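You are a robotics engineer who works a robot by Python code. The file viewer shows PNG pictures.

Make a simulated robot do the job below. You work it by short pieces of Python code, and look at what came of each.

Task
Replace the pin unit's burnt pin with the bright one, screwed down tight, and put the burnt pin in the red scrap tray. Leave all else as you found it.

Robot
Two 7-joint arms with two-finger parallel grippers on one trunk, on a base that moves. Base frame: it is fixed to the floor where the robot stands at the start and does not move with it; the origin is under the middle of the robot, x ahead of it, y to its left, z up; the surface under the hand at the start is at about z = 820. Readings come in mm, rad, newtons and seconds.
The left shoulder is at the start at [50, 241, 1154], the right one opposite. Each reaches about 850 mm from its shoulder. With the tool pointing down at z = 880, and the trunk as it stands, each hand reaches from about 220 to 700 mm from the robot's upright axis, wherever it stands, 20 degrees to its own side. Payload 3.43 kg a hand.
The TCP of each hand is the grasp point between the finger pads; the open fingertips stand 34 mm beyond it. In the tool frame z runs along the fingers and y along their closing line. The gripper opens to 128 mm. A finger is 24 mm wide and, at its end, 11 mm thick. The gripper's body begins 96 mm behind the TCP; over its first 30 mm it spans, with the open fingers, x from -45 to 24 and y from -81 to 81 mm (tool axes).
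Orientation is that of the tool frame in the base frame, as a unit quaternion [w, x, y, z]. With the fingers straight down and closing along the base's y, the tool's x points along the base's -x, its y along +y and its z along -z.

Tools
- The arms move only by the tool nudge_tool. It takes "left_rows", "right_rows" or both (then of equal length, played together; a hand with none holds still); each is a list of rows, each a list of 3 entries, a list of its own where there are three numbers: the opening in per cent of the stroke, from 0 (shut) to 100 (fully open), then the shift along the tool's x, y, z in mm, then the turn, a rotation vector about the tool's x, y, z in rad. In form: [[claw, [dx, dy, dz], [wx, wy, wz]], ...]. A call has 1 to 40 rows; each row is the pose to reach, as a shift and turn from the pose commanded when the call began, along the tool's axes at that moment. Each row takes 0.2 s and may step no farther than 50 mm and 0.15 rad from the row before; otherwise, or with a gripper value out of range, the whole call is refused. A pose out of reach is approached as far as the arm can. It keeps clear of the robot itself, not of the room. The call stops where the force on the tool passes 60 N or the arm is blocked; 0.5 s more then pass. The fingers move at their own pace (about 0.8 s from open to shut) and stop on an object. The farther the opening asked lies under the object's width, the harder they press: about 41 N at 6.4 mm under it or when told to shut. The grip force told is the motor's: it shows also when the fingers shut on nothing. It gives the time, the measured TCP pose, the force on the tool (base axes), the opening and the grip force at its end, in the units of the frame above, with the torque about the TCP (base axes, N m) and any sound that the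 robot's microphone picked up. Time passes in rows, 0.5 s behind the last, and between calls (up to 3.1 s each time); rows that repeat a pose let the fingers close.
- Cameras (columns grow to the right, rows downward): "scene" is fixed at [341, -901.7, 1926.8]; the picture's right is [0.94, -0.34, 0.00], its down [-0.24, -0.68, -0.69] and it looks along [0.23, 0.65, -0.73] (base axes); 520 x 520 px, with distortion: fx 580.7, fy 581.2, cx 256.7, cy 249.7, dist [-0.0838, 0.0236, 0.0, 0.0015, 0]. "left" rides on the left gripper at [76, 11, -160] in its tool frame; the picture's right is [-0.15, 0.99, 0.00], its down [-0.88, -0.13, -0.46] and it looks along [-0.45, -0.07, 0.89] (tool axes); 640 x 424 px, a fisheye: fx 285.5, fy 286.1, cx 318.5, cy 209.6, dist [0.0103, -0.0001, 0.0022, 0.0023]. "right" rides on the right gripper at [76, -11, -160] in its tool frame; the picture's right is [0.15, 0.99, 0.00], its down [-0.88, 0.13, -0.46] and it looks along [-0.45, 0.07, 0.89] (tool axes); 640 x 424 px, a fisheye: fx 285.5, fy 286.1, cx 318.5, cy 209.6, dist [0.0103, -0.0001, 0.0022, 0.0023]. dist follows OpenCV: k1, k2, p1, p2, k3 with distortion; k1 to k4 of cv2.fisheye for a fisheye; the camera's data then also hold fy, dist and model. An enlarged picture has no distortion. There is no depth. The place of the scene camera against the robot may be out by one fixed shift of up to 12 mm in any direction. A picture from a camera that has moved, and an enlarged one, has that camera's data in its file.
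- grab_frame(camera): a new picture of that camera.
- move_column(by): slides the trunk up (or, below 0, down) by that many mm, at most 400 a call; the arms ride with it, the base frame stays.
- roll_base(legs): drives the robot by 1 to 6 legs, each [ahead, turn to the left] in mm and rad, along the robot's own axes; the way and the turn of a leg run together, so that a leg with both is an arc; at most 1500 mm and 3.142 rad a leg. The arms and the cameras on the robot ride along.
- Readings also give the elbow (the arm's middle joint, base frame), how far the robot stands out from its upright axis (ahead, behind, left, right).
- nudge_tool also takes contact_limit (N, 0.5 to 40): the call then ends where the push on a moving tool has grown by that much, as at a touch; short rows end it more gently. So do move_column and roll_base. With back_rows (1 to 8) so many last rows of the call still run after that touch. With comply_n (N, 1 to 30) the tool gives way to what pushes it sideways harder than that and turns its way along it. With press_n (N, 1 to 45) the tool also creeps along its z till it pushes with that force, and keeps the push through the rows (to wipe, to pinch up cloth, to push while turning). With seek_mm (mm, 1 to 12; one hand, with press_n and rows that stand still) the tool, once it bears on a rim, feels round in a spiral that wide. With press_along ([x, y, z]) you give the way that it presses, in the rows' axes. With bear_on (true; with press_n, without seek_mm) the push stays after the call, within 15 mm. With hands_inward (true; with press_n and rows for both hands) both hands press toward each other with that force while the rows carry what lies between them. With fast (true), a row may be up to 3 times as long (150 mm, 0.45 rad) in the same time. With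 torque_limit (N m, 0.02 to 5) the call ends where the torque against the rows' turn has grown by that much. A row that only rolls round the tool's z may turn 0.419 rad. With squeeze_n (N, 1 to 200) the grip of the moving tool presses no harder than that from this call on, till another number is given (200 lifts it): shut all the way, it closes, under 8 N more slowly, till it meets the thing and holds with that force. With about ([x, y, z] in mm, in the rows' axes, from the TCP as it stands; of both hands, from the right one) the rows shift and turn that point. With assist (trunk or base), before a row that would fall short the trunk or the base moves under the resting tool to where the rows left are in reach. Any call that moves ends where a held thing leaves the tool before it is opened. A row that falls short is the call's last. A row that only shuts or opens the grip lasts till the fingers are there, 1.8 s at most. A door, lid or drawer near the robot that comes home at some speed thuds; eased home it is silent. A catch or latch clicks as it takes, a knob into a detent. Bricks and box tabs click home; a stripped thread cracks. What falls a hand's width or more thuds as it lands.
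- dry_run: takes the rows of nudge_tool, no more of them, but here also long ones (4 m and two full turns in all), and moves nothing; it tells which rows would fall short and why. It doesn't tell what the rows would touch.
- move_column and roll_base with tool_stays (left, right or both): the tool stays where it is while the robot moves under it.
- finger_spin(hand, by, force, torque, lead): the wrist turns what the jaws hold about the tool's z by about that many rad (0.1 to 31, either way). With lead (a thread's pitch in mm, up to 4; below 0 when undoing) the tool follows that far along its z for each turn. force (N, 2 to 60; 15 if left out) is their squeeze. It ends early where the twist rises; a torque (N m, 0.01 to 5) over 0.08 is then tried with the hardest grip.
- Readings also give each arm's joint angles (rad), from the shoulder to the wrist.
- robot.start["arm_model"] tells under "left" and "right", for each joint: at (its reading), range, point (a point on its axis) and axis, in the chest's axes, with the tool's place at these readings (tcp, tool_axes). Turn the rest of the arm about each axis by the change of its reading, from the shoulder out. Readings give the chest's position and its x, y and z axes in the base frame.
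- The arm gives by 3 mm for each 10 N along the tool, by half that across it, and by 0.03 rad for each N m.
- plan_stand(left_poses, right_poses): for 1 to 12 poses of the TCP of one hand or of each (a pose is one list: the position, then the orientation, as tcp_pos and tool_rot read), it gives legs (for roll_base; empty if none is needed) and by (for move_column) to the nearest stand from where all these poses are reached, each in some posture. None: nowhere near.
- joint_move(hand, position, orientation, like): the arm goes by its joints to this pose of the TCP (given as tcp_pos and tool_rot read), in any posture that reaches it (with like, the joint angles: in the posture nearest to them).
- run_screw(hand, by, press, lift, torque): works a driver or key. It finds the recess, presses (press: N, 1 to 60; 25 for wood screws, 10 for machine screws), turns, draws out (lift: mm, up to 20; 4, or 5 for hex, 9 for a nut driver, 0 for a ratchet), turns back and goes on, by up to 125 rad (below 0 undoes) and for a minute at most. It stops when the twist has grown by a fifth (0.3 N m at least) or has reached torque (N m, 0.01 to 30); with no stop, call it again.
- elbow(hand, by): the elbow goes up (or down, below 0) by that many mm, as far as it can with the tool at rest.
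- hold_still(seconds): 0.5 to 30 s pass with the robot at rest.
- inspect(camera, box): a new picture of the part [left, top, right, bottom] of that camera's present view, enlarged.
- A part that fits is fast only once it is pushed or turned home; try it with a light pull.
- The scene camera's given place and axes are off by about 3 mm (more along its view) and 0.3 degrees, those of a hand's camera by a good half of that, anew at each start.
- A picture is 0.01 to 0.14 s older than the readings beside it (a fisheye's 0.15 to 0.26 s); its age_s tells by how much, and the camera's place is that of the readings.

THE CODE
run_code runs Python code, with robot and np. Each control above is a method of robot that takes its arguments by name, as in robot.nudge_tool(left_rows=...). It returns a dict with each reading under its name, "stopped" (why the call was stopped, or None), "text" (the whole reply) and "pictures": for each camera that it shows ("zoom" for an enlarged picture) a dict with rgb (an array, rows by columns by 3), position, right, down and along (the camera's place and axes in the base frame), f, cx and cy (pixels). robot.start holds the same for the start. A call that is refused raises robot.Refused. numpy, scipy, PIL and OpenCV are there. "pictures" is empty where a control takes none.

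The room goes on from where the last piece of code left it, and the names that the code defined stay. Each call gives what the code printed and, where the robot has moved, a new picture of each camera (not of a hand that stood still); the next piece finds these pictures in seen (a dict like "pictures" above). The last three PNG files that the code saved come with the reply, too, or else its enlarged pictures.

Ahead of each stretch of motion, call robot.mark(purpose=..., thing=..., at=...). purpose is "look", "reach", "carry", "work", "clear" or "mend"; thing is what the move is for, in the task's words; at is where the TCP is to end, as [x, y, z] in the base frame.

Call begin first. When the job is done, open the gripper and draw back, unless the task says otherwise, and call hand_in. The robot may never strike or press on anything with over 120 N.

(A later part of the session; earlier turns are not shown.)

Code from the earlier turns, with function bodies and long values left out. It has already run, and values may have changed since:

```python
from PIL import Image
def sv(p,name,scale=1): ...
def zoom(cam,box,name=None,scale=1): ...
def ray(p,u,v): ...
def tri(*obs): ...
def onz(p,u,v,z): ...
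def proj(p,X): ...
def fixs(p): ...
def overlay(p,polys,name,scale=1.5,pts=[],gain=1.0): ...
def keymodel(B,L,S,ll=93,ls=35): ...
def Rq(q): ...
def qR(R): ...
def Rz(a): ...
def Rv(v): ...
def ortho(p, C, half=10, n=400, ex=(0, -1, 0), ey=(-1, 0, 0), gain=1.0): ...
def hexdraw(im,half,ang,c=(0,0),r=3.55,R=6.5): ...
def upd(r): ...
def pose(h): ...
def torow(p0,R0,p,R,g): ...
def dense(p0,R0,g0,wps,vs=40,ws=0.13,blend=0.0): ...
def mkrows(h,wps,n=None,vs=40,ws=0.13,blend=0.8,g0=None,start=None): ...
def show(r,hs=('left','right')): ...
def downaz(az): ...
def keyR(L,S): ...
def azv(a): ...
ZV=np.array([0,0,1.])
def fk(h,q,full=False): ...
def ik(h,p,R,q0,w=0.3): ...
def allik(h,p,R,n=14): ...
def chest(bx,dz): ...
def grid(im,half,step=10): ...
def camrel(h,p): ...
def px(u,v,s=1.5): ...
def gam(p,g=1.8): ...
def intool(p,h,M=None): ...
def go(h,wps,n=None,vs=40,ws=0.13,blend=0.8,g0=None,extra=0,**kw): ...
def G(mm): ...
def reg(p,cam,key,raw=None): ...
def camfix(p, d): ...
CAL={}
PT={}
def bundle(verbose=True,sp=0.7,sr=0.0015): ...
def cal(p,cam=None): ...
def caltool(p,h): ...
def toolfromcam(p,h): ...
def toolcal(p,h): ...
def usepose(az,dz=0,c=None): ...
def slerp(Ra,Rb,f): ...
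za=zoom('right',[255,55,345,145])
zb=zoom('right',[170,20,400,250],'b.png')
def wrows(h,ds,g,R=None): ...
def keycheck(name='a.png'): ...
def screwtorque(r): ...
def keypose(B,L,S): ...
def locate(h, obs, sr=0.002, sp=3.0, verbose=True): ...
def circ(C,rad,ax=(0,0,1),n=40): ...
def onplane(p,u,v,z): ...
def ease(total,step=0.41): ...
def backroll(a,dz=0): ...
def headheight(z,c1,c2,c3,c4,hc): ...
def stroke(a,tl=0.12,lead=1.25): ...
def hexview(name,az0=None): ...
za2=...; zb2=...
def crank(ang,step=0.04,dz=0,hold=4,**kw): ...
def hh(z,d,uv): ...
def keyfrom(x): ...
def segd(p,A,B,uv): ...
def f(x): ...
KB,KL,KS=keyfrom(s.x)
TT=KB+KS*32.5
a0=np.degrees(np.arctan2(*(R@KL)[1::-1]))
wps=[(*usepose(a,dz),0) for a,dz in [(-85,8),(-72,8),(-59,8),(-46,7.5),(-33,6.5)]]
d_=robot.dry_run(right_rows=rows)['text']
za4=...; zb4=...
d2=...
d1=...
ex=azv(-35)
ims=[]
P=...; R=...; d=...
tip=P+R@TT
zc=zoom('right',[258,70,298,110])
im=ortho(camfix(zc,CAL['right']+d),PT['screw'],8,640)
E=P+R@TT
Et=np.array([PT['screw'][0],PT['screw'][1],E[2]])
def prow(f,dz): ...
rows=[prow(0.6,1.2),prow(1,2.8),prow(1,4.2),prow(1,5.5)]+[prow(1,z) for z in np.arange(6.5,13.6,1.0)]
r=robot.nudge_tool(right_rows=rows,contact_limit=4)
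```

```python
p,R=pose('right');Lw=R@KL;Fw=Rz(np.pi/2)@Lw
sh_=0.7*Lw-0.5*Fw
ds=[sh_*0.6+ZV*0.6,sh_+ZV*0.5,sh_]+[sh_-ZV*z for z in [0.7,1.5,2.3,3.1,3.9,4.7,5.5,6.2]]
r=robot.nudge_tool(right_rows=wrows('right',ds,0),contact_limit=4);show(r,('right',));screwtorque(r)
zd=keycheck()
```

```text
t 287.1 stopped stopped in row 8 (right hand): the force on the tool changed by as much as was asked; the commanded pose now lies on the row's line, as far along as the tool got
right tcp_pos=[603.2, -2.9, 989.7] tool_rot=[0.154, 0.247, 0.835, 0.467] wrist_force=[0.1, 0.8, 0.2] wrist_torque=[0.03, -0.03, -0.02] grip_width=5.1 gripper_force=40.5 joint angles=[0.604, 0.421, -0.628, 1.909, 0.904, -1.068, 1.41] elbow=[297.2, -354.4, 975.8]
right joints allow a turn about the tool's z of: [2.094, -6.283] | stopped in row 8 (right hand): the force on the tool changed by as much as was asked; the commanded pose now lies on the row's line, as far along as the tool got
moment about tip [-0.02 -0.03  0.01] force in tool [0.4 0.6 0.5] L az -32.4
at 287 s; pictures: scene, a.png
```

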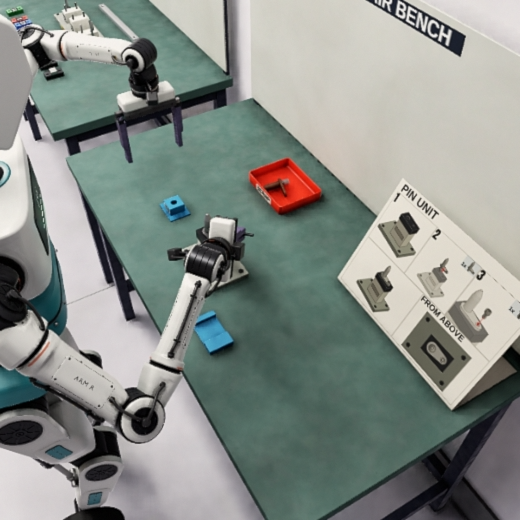

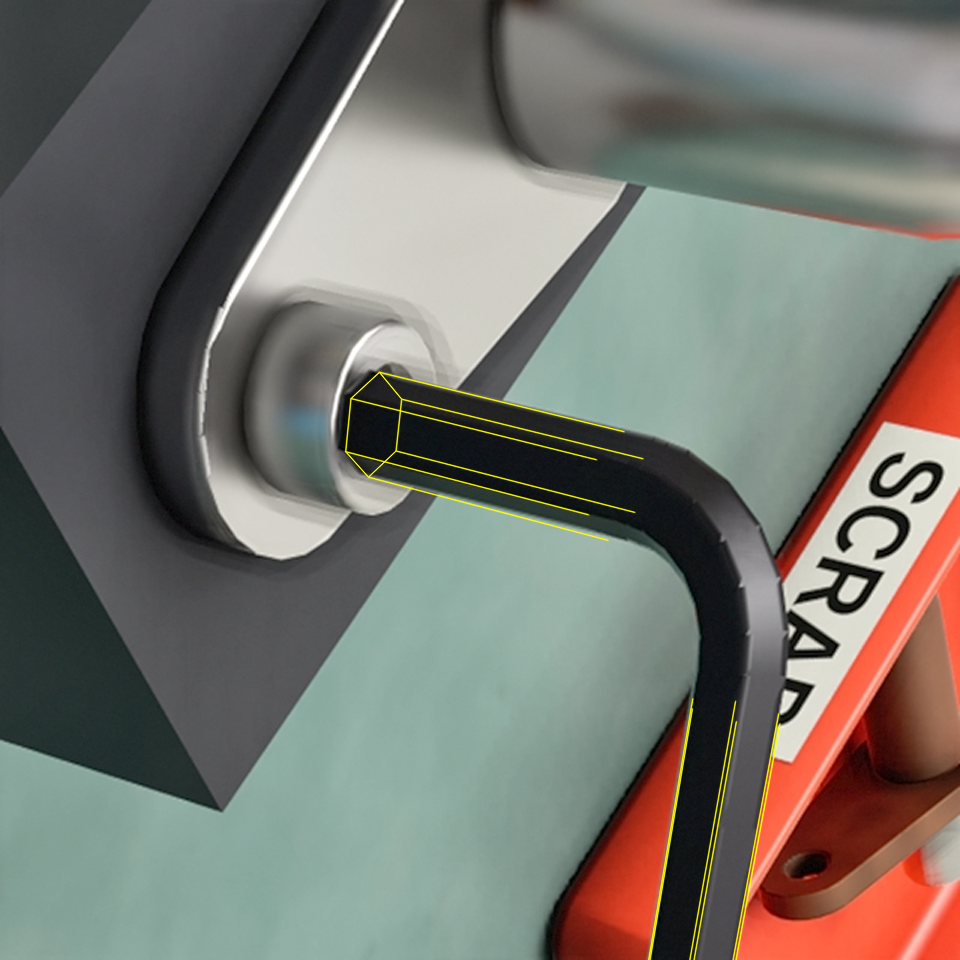

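```python
p,R=pose('right');Lw=R@KL;Fw=Rz(np.pi/2)@Lw
sh_=-0.45*Lw+1.05*Fw
ds=[sh_*0.5,sh_-ZV*0.2,sh_-ZV*0.5,sh_-ZV*0.8]+[sh_-ZV*z for z in [1.4,2.1,2.9,3.7,4.5,5.3,6.0]]
r=robot.nudge_tool(right_rows=wrows('right',ds,0),contact_limit=5);show(r,('right',));screwtorque(r)
zd=keycheck()
```

```text
t 289.5 stopped stopped in row 9 (right hand): the force on the tool changed by as much as was asked; the commanded pose now lies on the row's line, as far along as the tool got
right tcp_pos=[600.8, -0.7, 990.9] tool_rot=[0.154, 0.247, 0.835, 0.466] wrist_force=[-0.5, -0.8, 1.7] wrist_torque=[0.09, 0.02, -0.04] grip_width=5.1 gripper_force=41.2 joint angles=[0.606, 0.415, -0.632, 1.911, 0.892, -1.073, 1.415] elbow=[295.9, -353.8, 975.9]
right joints allow a turn about the tool's z of: [2.094, -6.283] | stopped in row 9 (right hand): the force on the tool changed by as much as was asked; the commanded pose now lies on the row's line, as far along as the tool got
moment about tip [ 0.04 -0.07 -0.09] force in tool [-0.1  1.  -1.7] L az -32.4
at 289 s; pictures: scene, a.png
```

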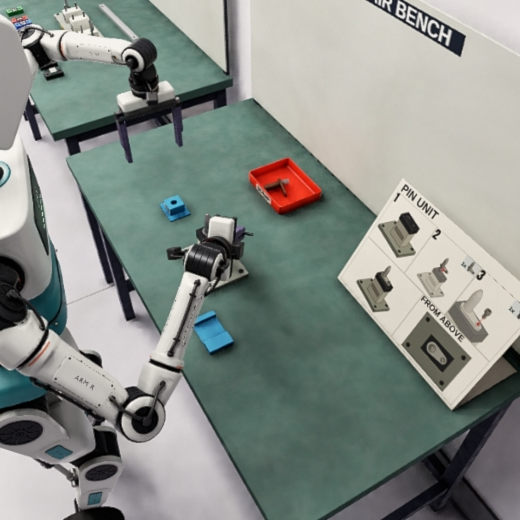

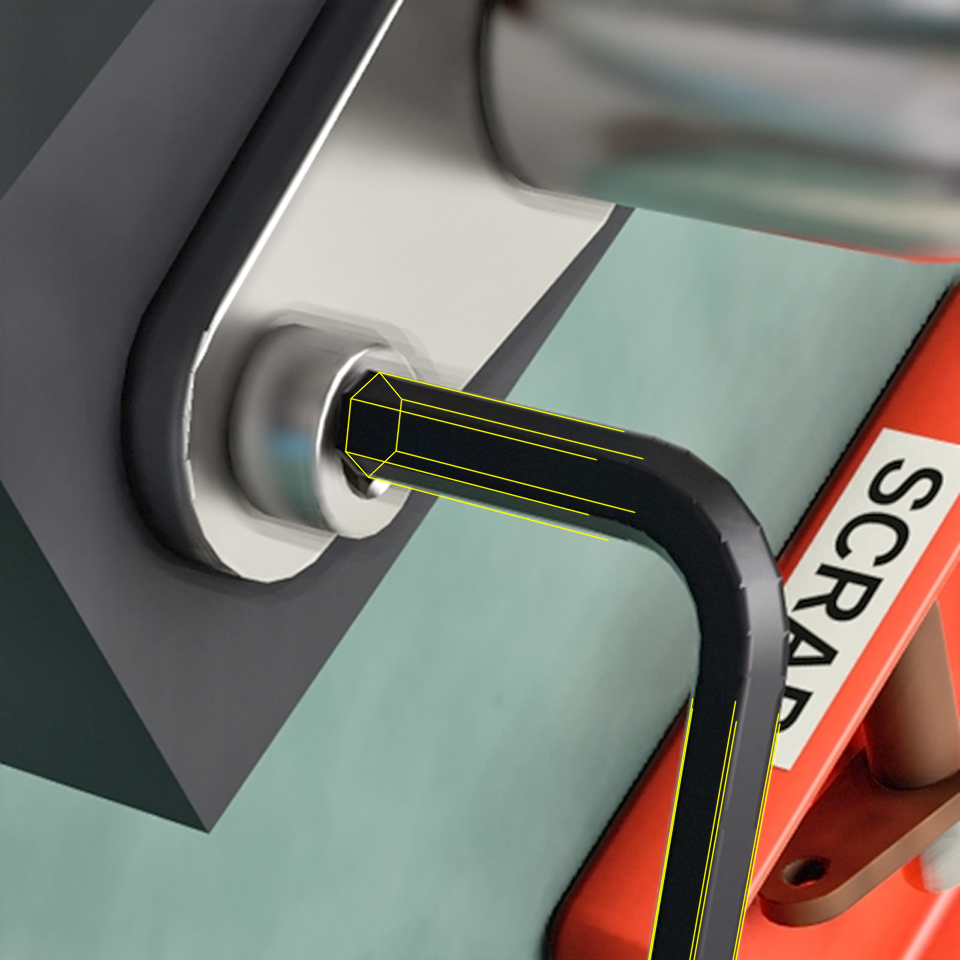

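```python
p,R=pose('right');Lw=R@KL;Fw=Rz(np.pi/2)@Lw
sh_=1.1*Lw+0.2*Fw
ds=[sh_*0.5+ZV*0.5,sh_+ZV*0.5,sh_,sh_-ZV*0.6,sh_-ZV*1.2,sh_-ZV*1.2]
r=robot.nudge_tool(right_rows=wrows('right',ds,0));show(r,('right',));screwtorque(r)
zd=keycheck()
```

```text
t 290.7 stopped None
right tcp_pos=[603.3, 0.3, 990.5] tool_rot=[0.155, 0.247, 0.835, 0.468] wrist_force=[0.6, -0.2, 2.4] wrist_torque=[0.12, 0.07, 0.01] grip_width=5.1 gripper_force=41.5 joint angles=[0.604, 0.415, -0.63, 1.904, 0.899, -1.066, 1.408] elbow=[299.9, -357.3, 976.7]
right joints allow a turn about the tool's z of: [2.094, -6.283]
moment about tip [0.01 0.01 0.03] force in tool [-0.7  2.1 -1.1] L az -32.5
at 291 s; pictures: scene, a.png
```

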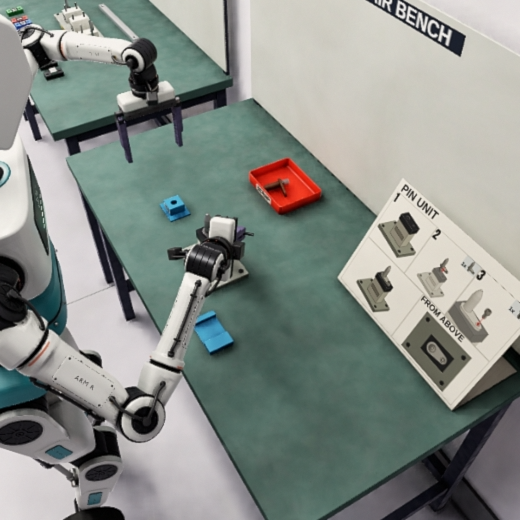

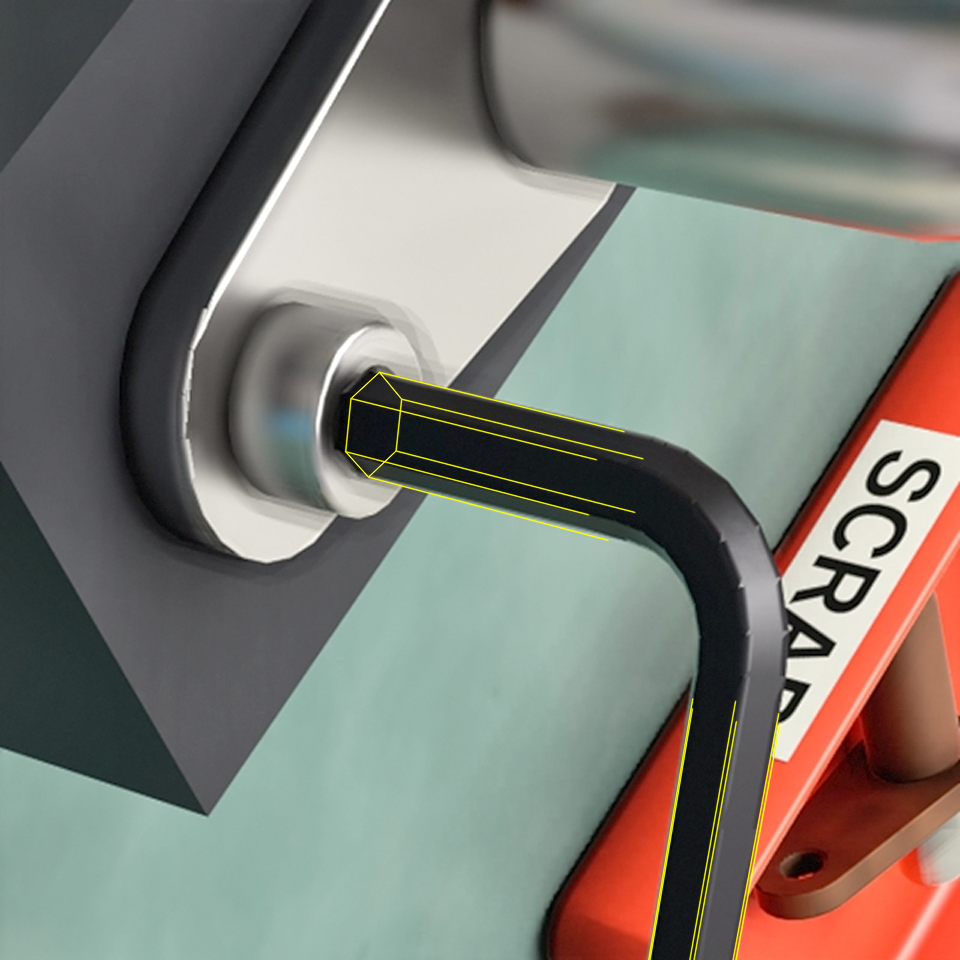

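```python
p,R=pose('right');ax=R.T@ZV
rows=[[0,[float(x) for x in -ax*z],[float(x) for x in ax*a]] for z,a in [(0.2,0.025),(0.4,0.05),(0.5,0.07),(0.6,0.045),(0.7,0.01),(0.8,-0.025),(0.8,-0.055),(0.8,-0.08),(0.8,-0.08)]]
r=robot.nudge_tool(right_rows=rows,about=[float(x) for x in TT]);show(r,('right',));screwtorque(r)
zd=keycheck()
```

```text
t 292.7 stopped None
right tcp_pos=[600.5, -4.7, 990.4] tool_rot=[0.172, 0.28, 0.822, 0.465] wrist_force=[0.6, 1.5, 2.9] wrist_torque=[0.18, 0.06, -0.07] grip_width=5.1 gripper_force=40.9 joint angles=[0.562, 0.405, -0.627, 1.965, 0.775, -1.079, 1.518] elbow=[289.0, -351.3, 963.4]
right joints allow a turn about the tool's z of: [1.92, -6.283]
moment about tip [-0.04 -0.01  0.01] force in tool [ 0.4  3.3 -0.1] L az -36.9
at 293 s; pictures: scene, right, a.png
```

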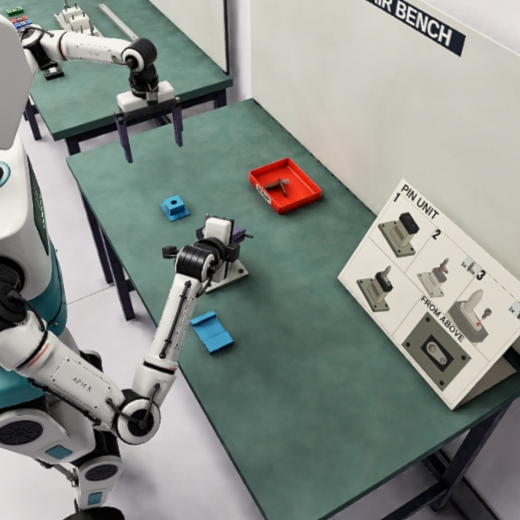

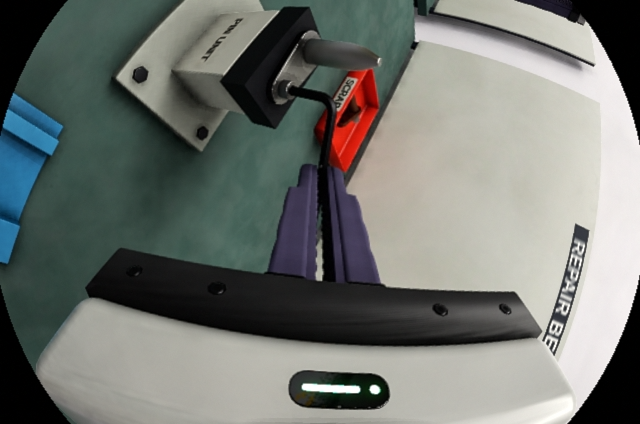

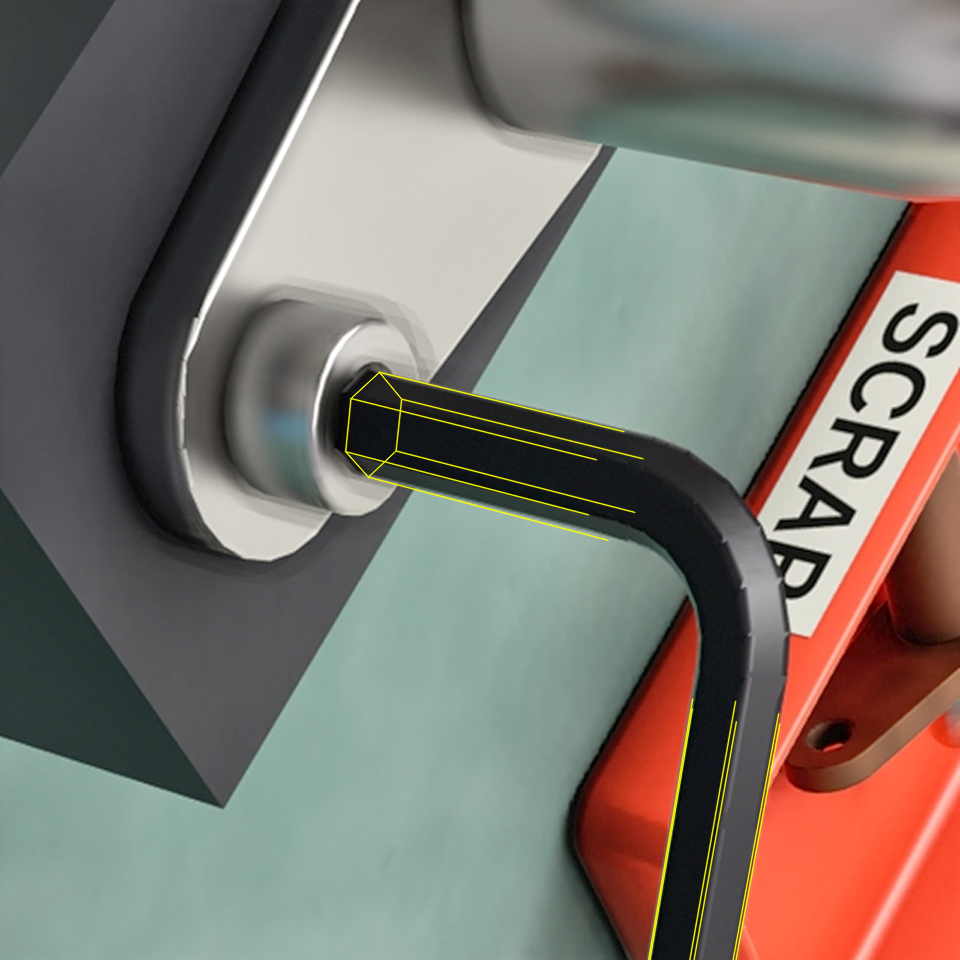

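```python
zb5=zoom('right',[205,0,385,150]);Image.fromarray(gam(zb5,1.5)).resize((960,960),Image.LANCZOS).save('a.png')
zt5=zoom('right',[270,72,310,112]);Image.fromarray(gam(zt5,2.6)).resize((960,960),Image.LANCZOS).save('b.png')
zsk2=fixs(zoom('scene',[215,210,265,260]));p,R=pose('right')
overlay(cal(zsk2,'scene'),keymodel(p+R@KB,R@KL,R@KS,91.5,32.5),'c.png',scale=1.8,gain=1.8)
```

```text
at 293 s; pictures: a.png, b.png, c.png
```

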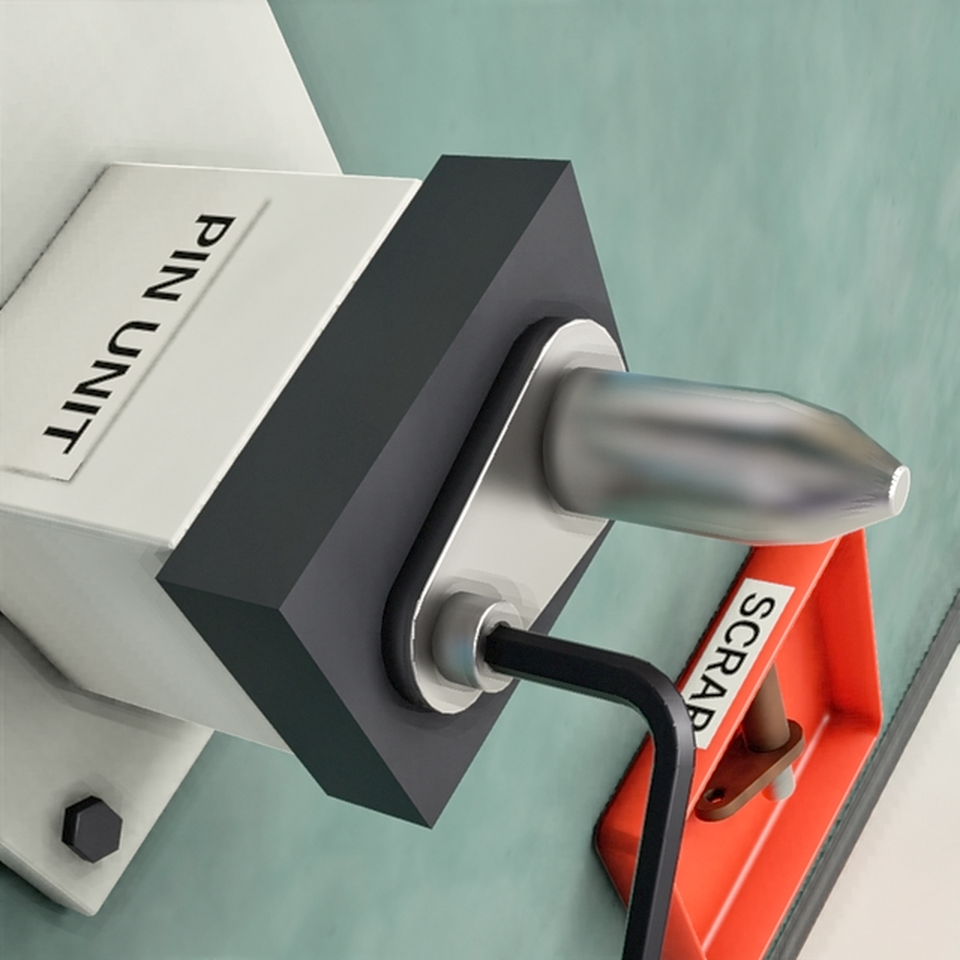

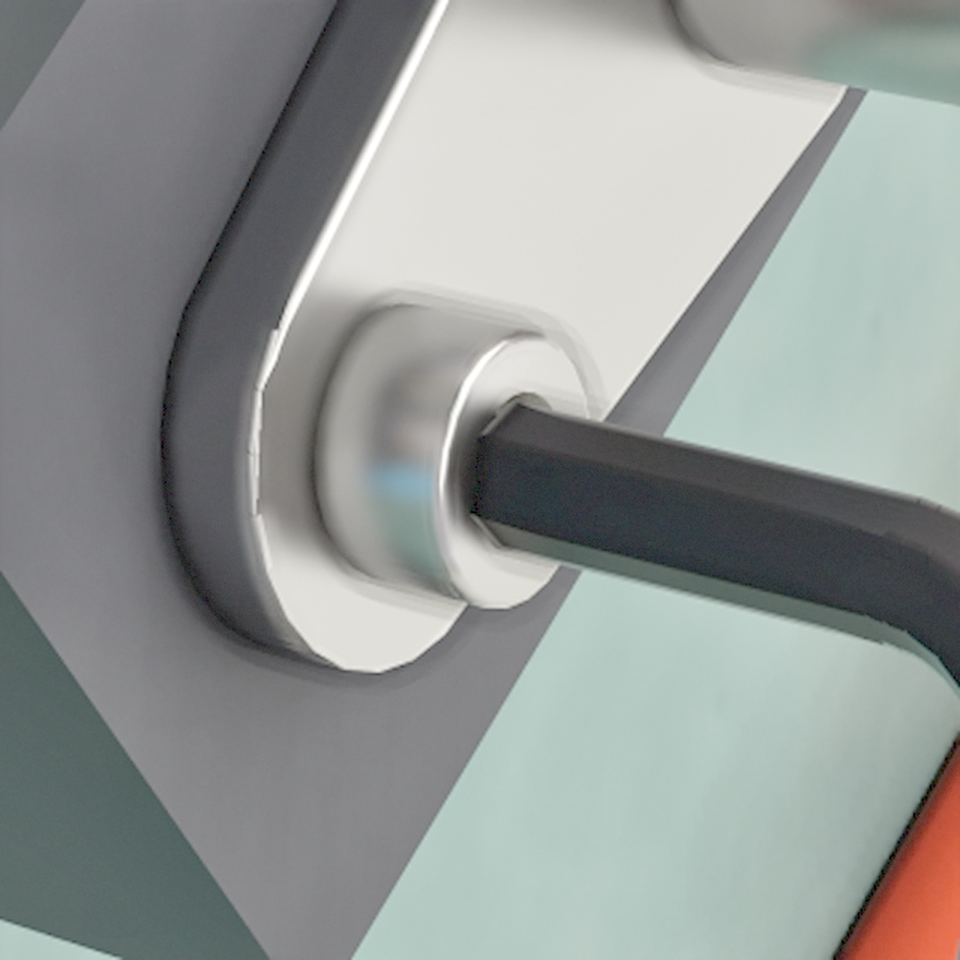

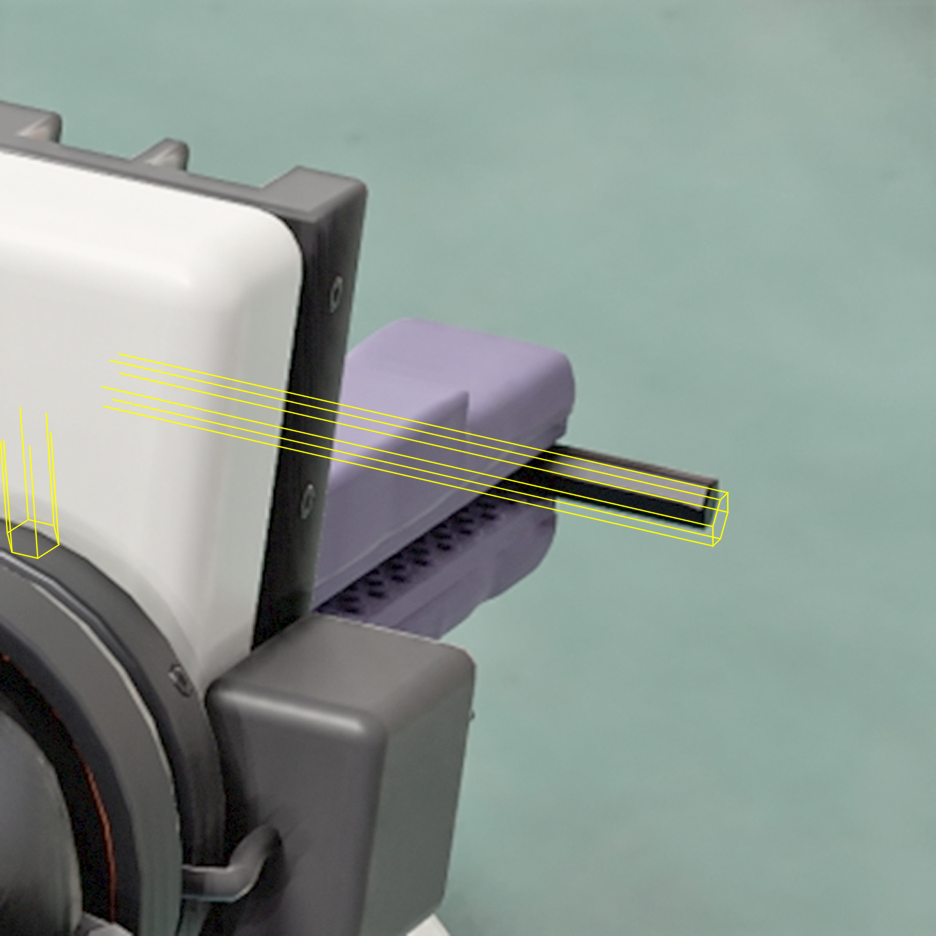

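```python
P,R,d=locate('right',[(zb5,*px(569,160),PT['b+y-x']),(zb5,*px(278,610),PT['b-y-x']),(zb5,*px(430,828),PT['b-y+x']),(zb5,*px(899,490),PT['oldtip'])],sp=2)
q=camfix(zt5,CAL['right']+d)
print('screw in tool',R.T@(PT['screw']-P),'model tip',TT,'tip world',P+R@TT)
for nm,uv in [('-L',(518,401)),('-L+N',(481,437)),('+L+N',(475,513)),('+L',(503,545))]:
    o,dd=ray(q,*px(*uv));X=o+dd*(944.3-o[2])/dd[2];v=X-PT['screw'];print(nm,v.round(2),np.degrees(np.arctan2(v[1],v[0])).round(1),np.hypot(*v[:2]).round(2))
print('S world',R@KS,'L world',R@KL)
overlay(q,[circ(PT['screw'],3.75),circ(PT['screw'],6.2),[PT['screw']+3.55*azv(27+60*i) for i in range(7)]],'a.png',gain=2.6)
overlay(cal(zsk2,'scene'),keymodel(P+R@KB,R@KL,R@KS,91.5,32.5),'c.png',scale=1.8,gain=1.8)
```

```text
located [600.55  -2.42 989.93] read [600.5  -4.7 990.4] res [-0.3  0.7 -0.4 -0.3  0.4  0.1  0.4 -0.5] d [ 6.261e-01 -3.010e-02  2.764e-01 -6.000e-04  4.000e-04 -3.000e-04]
screw in tool [ 60.02479572 -27.35136404  40.61240167] model tip [ 59.66806184 -26.96146518  41.21741851] tip world [568.0506212   50.98074426 944.33085033]
-L [-2.94  1.56  0.01] 152.1 3.33
-L+N [-3.3  -1.69  0.01] -152.9 3.7
+L+N [-0.45 -3.71  0.01] -96.9 3.74
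+L [ 2.36 -2.53  0.01] -47.0 3.46
S world [ 0.00452271  0.01626715 -0.99985745] L world [ 0.79984554 -0.60017442 -0.00614653]
at 293 s; pictures: a.png, c.png
```

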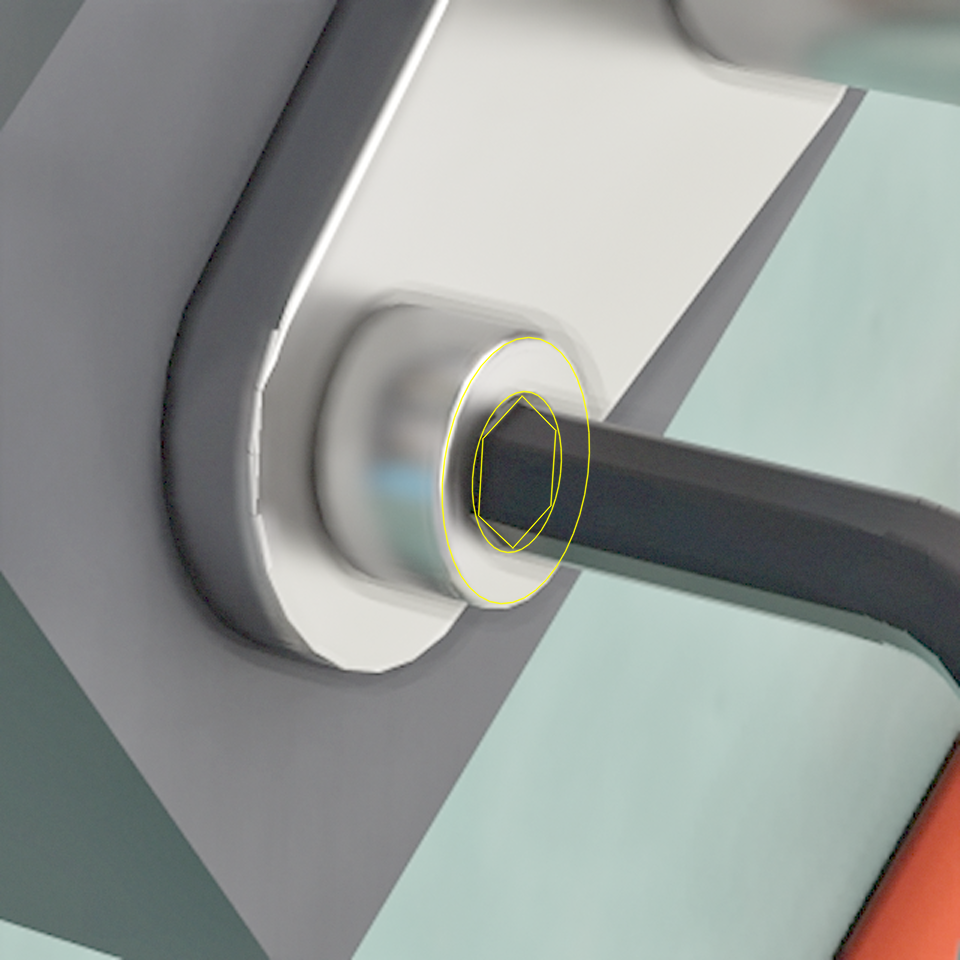

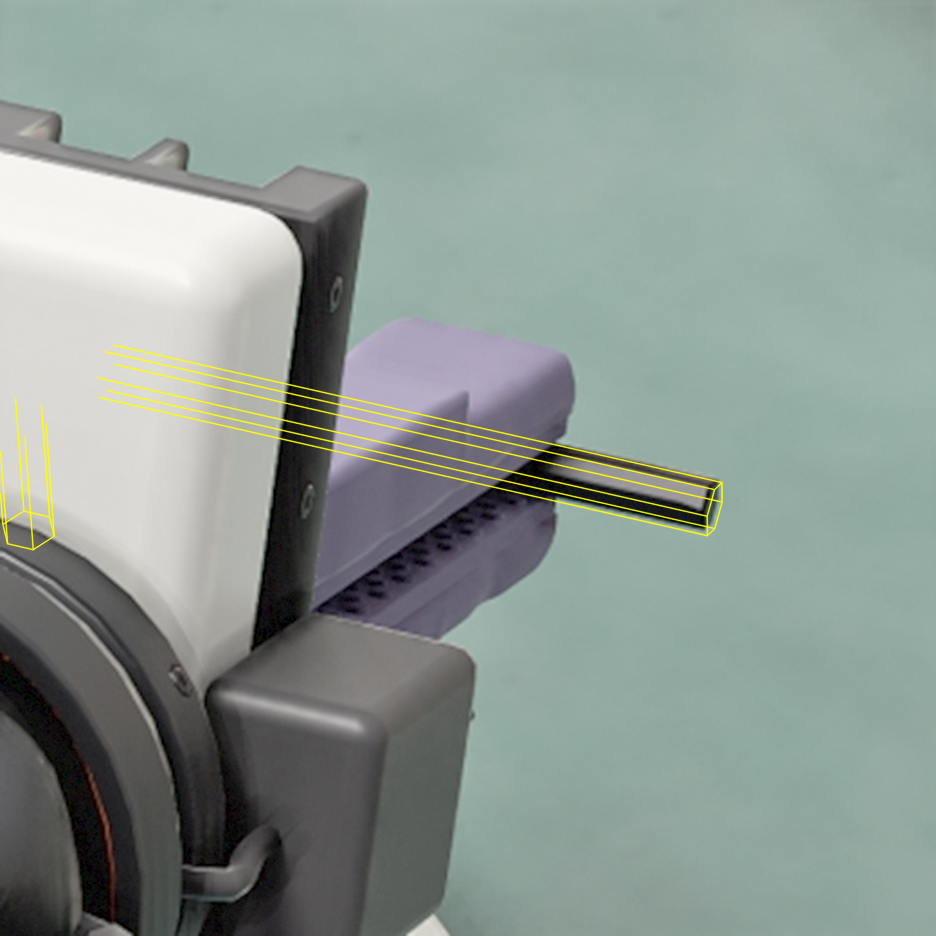

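```python
TT=np.array([59.8,-27.2,40.2])
p,R=pose('right');ax=R.T@ZV;Lw=R@KL;Fw=Rz(np.pi/2)@Lw;fw=R.T@Fw
rows=[[0,[float(x) for x in fw*f-ax*z],[float(x) for x in ax*a]] for f,z,a in [(0.1,0,0.03),(0.3,0,0.06),(0.5,0,0.078),(0.75,0,0.078),(1.0,0.2,0.078),(1.2,0.5,0.078),(1.2,0.9,0.078),(1.2,0.9,0.078)]]
r=robot.nudge_tool(right_rows=rows,about=[float(x) for x in TT]);show(r,('right',));screwtorque(r)
zt5=zoom('right',[270,72,310,112]);Image.fromarray(gam(zt5,2.6)).resize((960,960),Image.LANCZOS).save('b.png')
```

```text
t 294.4 stopped None
right tcp_pos=[603.6, 0.2, 990.7] tool_rot=[0.155, 0.25, 0.834, 0.467] wrist_force=[0.5, -0.5, 4.8] wrist_torque=[0.26, 0.17, -0.01] grip_width=5.1 gripper_force=41.2 joint angles=[0.606, 0.412, -0.632, 1.902, 0.892, -1.068, 1.414] elbow=[296.7, -353.9, 977.3]
right joints allow a turn about the tool's z of: [2.094, -6.283]
moment about tip [ 0.04  0.02 -0.  ] force in tool [-0.8  4.  -2.6] L az -32.8
at 294 s; pictures: scene, right, b.png
```

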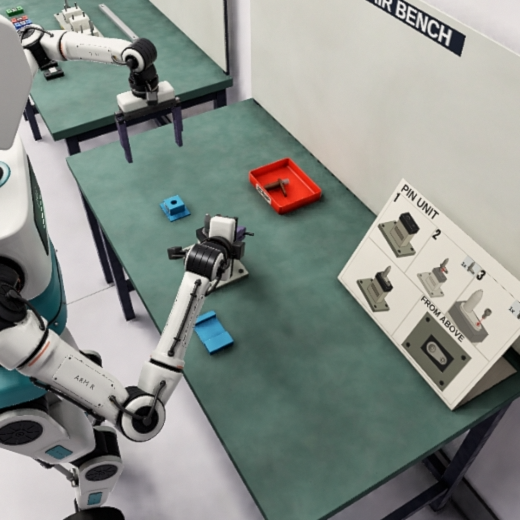

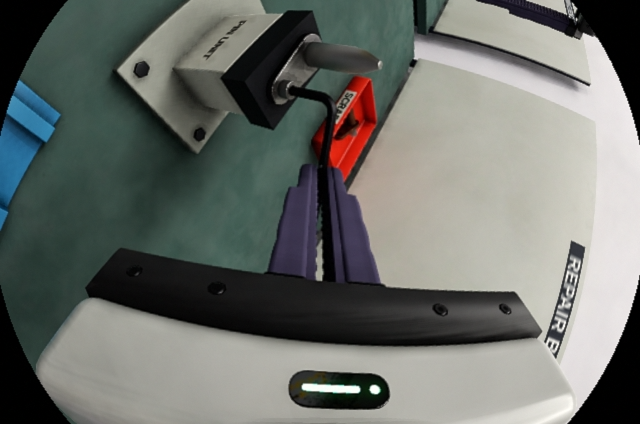

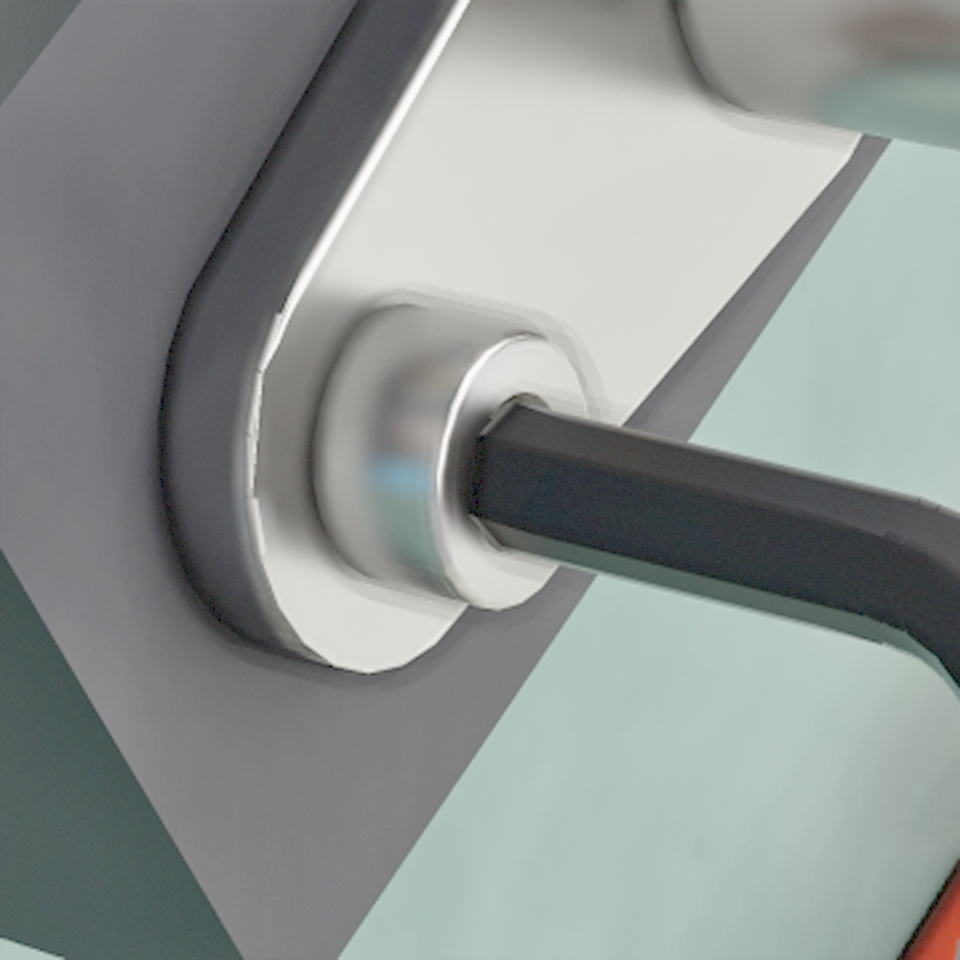

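```python
p,R=pose('right');ax=R.T@ZV;Lw=R@KL;Fw=Rz(np.pi/2)@Lw;fw=R.T@Fw
rows=[[0,[float(x) for x in fw*f+ax*z],[0,0,0]] for f,z in [(0.4,0.2),(0.8,0.4),(1.2,0.5),(1.5,0.5),(1.8,0.5),(2.1,0.5),(2.1,0.5)]]
r=robot.nudge_tool(right_rows=rows);show(r,('right',));screwtorque(r)
zt5=zoom('right',[270,72,310,112]);Image.fromarray(gam(zt5,2.6)).resize((960,960),Image.LANCZOS).save('b.png')
```

```text
t 295.9 stopped None
right tcp_pos=[603.6, 1.3, 987.7] tool_rot=[0.154, 0.246, 0.838, 0.463] wrist_force=[-2.2, -2.0, 0.1] wrist_torque=[-0.07, 0.08, 0.14] grip_width=5.1 gripper_force=40.5 joint angles=[0.613, 0.407, -0.639, 1.894, 0.89, -1.073, 1.408] elbow=[301.0, -353.8, 976.7]
right joints allow a turn about the tool's z of: [2.094, -6.283]
moment about tip [ 0.02 -0.03 -0.04] force in tool [ 0.7 -1.4 -2.5] L az -32.3
at 296 s; pictures: scene, b.png
```

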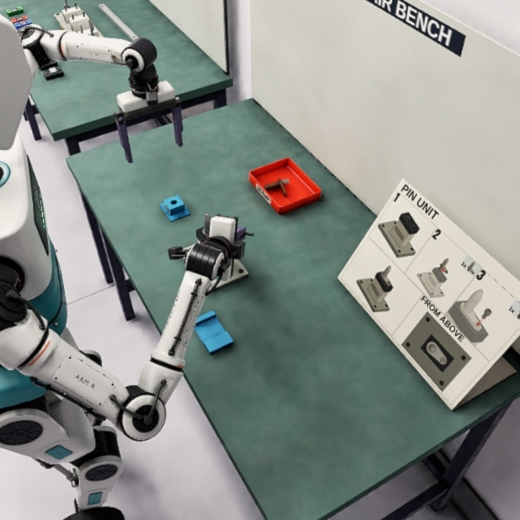

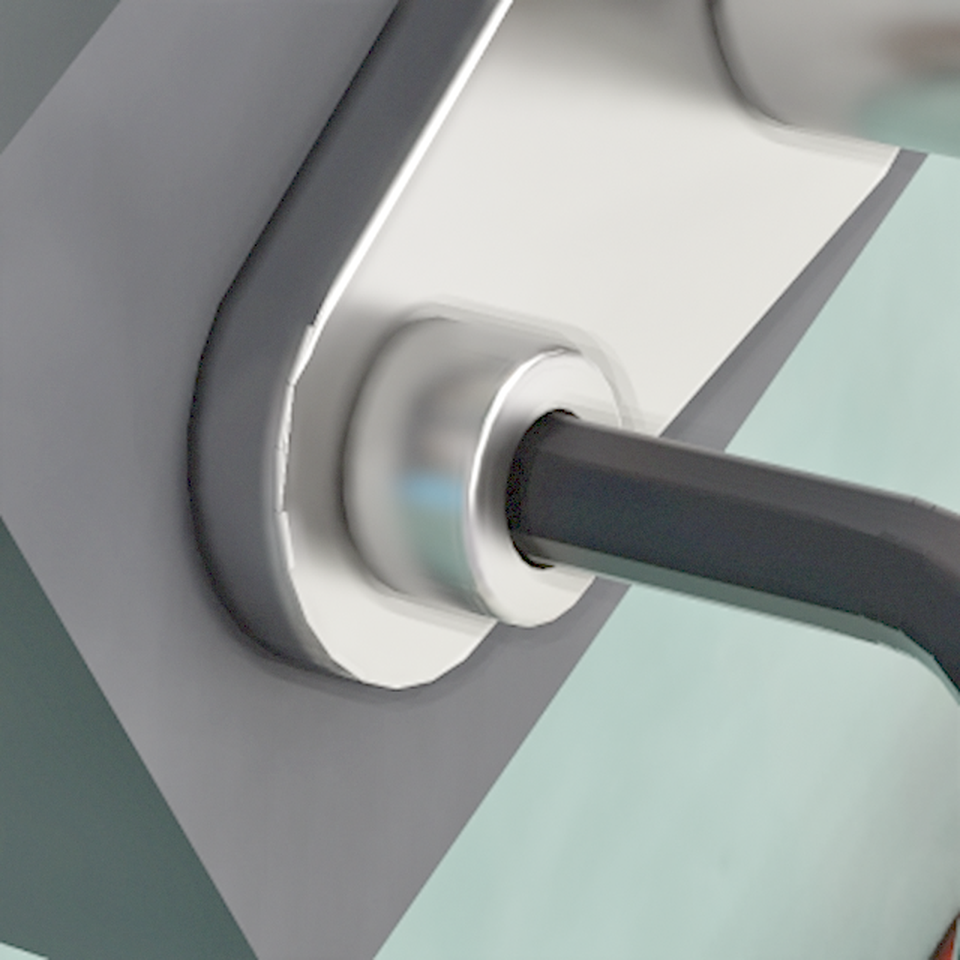

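```python
p,R=pose('right');Lw=R@KL;Fw=Rz(np.pi/2)@Lw
KT=TT-KS*2
def crank(ang,step=0.04,dz=0,hold=3,pre=None,**kw):
    p,R=pose('right');ax=R.T@ZV;n=max(1,int(np.ceil(abs(ang)/step)));s0=np.zeros(3);rows=[]
    if pre is not None:
        s0=R.T@np.array(pre);rows=[[0,[float(x) for x in s0*f],[0,0,0]] for f in [0.35,0.7,1.0]]
    rows+=[[0,[float(x) for x in s0+ax*dz*min(1,(i+1)/2)],[float(x) for x in ax*ang*(i+1)/n]] for i in range(n)]
    r=robot.nudge_tool(right_rows=rows+[rows[-1]]*hold,about=[float(x) for x in KT],**kw);show(r,('right',));screwtorque(r);print('mean',r.get('right_mean force'));return r
r=crank(-0.13,0.025,pre=-1.3*Fw-3.3*ZV)
zd1=keycheck()
```

```text
t 298.4 stopped None
right tcp_pos=[597.3, -4.0, 986.5] tool_rot=[0.184, 0.296, 0.818, 0.457] wrist_force=[-0.1, -0.6, 2.5] wrist_torque=[0.04, -0.05, 0.27] grip_width=5.1 gripper_force=40.7 joint angles=[0.541, 0.389, -0.632, 1.986, 0.695, -1.093, 1.569] elbow=[285.4, -347.3, 960.5]
right joints allow a turn about the tool's z of: [1.92, -6.283]
moment about tip [-0.07 -0.13  0.25] force in tool [-0.4  1.9 -1.7] L az -39.4
mean [0.3, -0.56, 2.75]
at 298 s; pictures: scene, right, a.png
```

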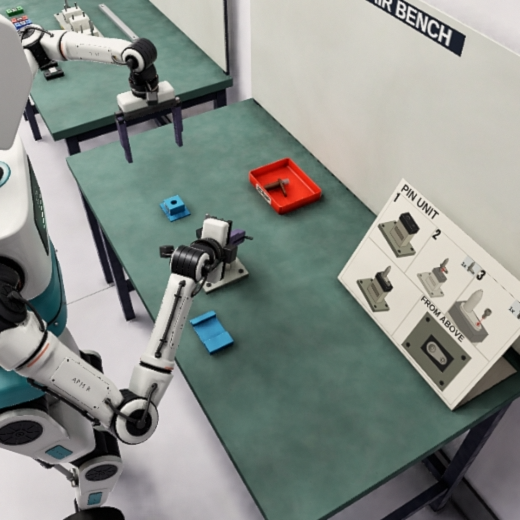

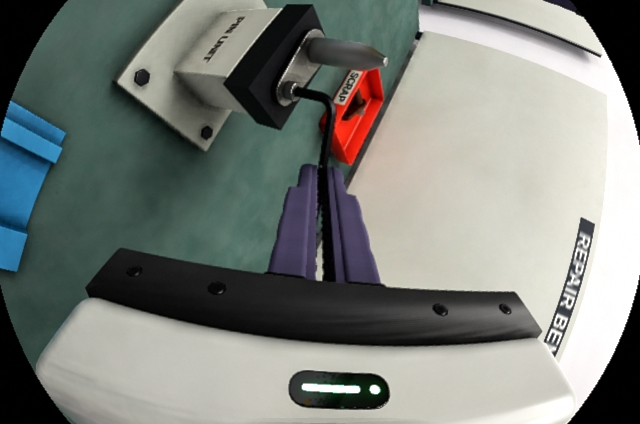

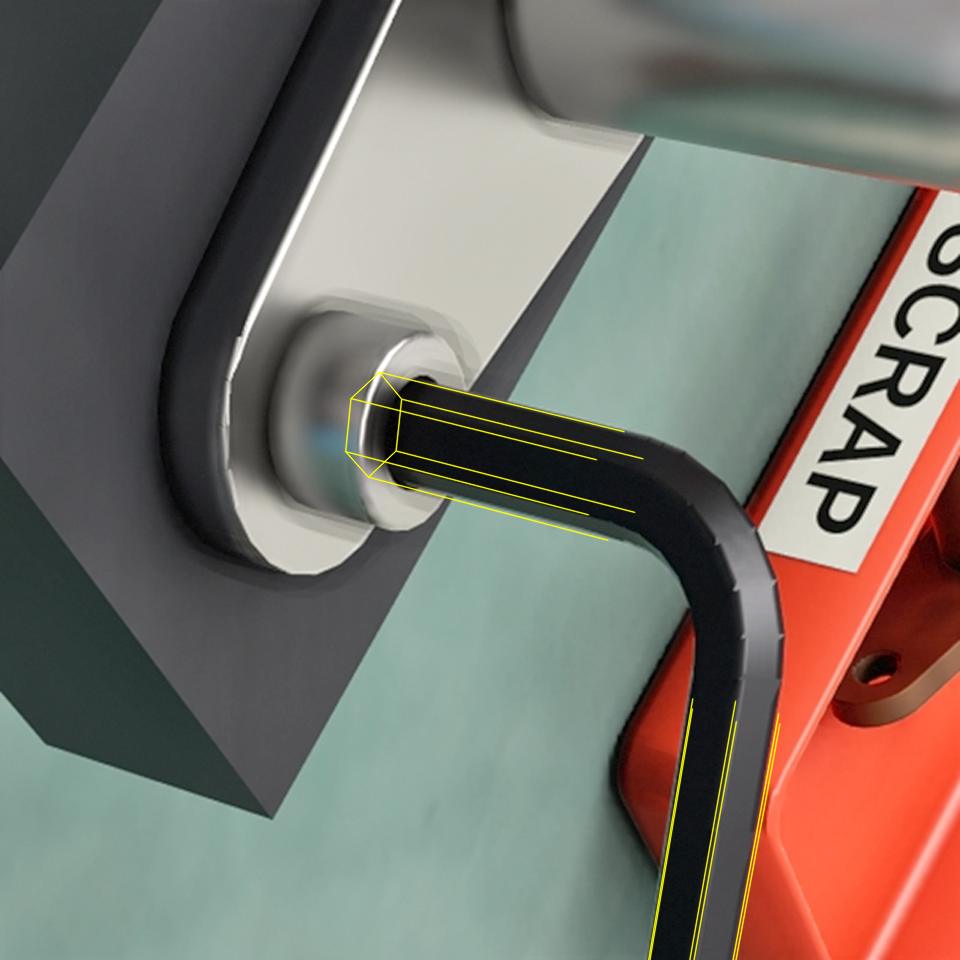

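```python
r=crank(-0.17,0.025)
zd2=keycheck()
```

```text
t 300.5 stopped None
right tcp_pos=[589.1, -7.8, 985.7] tool_rot=[0.227, 0.361, 0.79, 0.441] wrist_force=[4.5, 2.1, 3.2] wrist_torque=[-0.18, -0.38, 0.45] grip_width=5.2 gripper_force=40.7 joint angles=[0.466, 0.328, -0.648, 2.086, 0.414, -1.175, 1.758] elbow=[268.3, -330.1, 945.5]
right joints allow a turn about the tool's z of: [1.222, -6.283]
moment about tip [-0.46 -0.23  0.76] force in tool [-1.4  5.2  2.5] L az -49.0
mean [4.18, 2.94, 3.23]
at 301 s; pictures: scene, right, a.png
```

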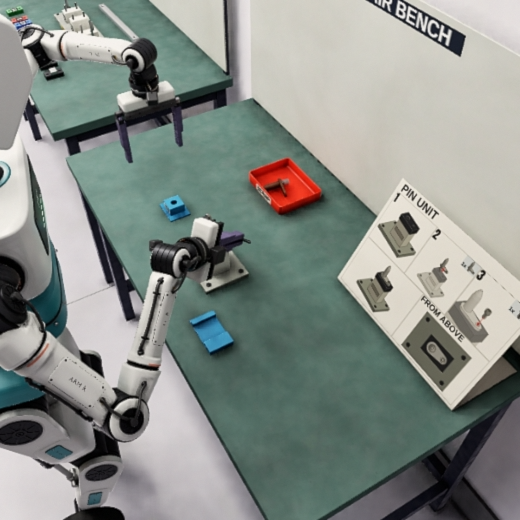

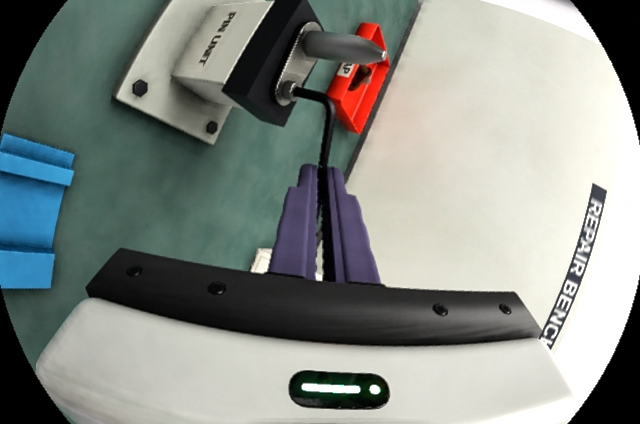

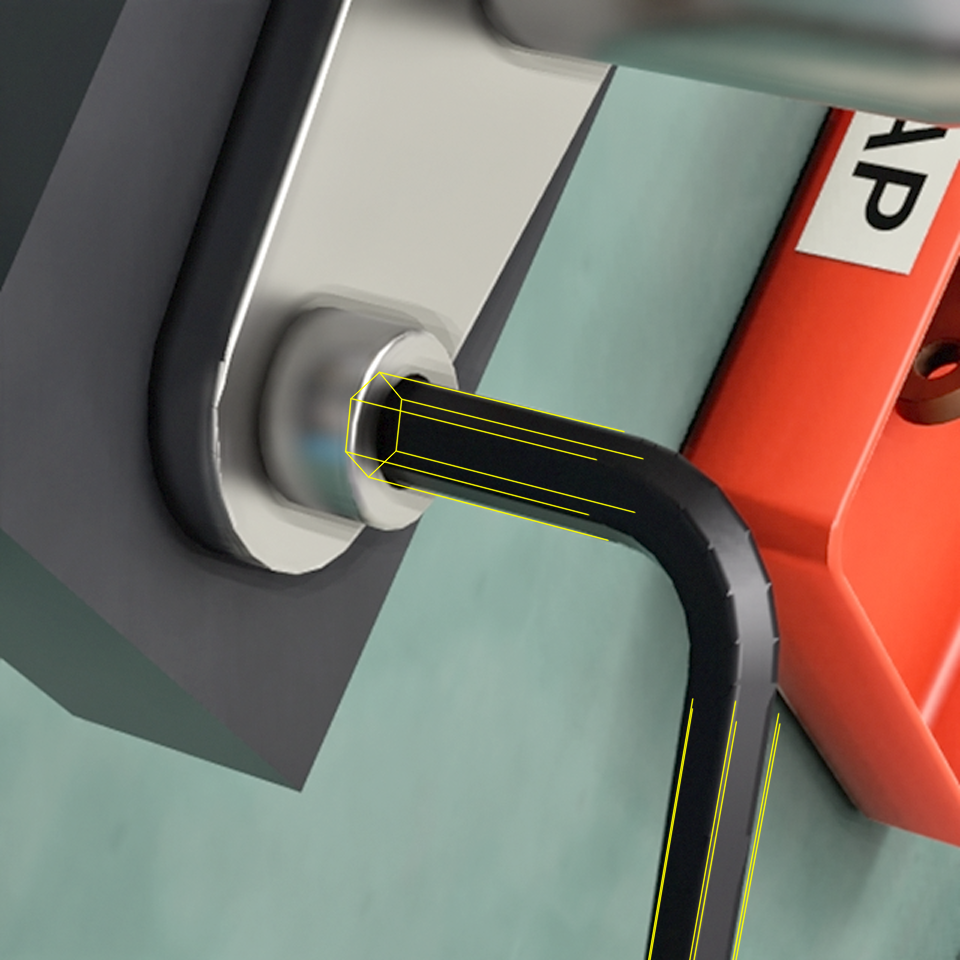

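```python
r=crank(-0.12,0.025)
zd3=keycheck()
```

```text
t 302.2 stopped None
right tcp_pos=[582.4, -8.6, 985.2] tool_rot=[0.253, 0.41, 0.767, 0.423] wrist_force=[3.4, 3.3, 4.3] wrist_torque=[-0.25, -0.37, 0.45] grip_width=5.2 gripper_force=40.6 joint angles=[0.436, 0.279, -0.688, 2.133, 0.22, -1.26, 1.89] elbow=[262.4, -311.0, 938.3]
right joints allow a turn about the tool's z of: [0.873, -6.283]
moment about tip [-0.66 -0.27  0.7 ] force in tool [0.8 6.1 1.7] L az -56.2
mean [4.77, 2.67, 3.24]
at 302 s; pictures: scene, right, a.png
```

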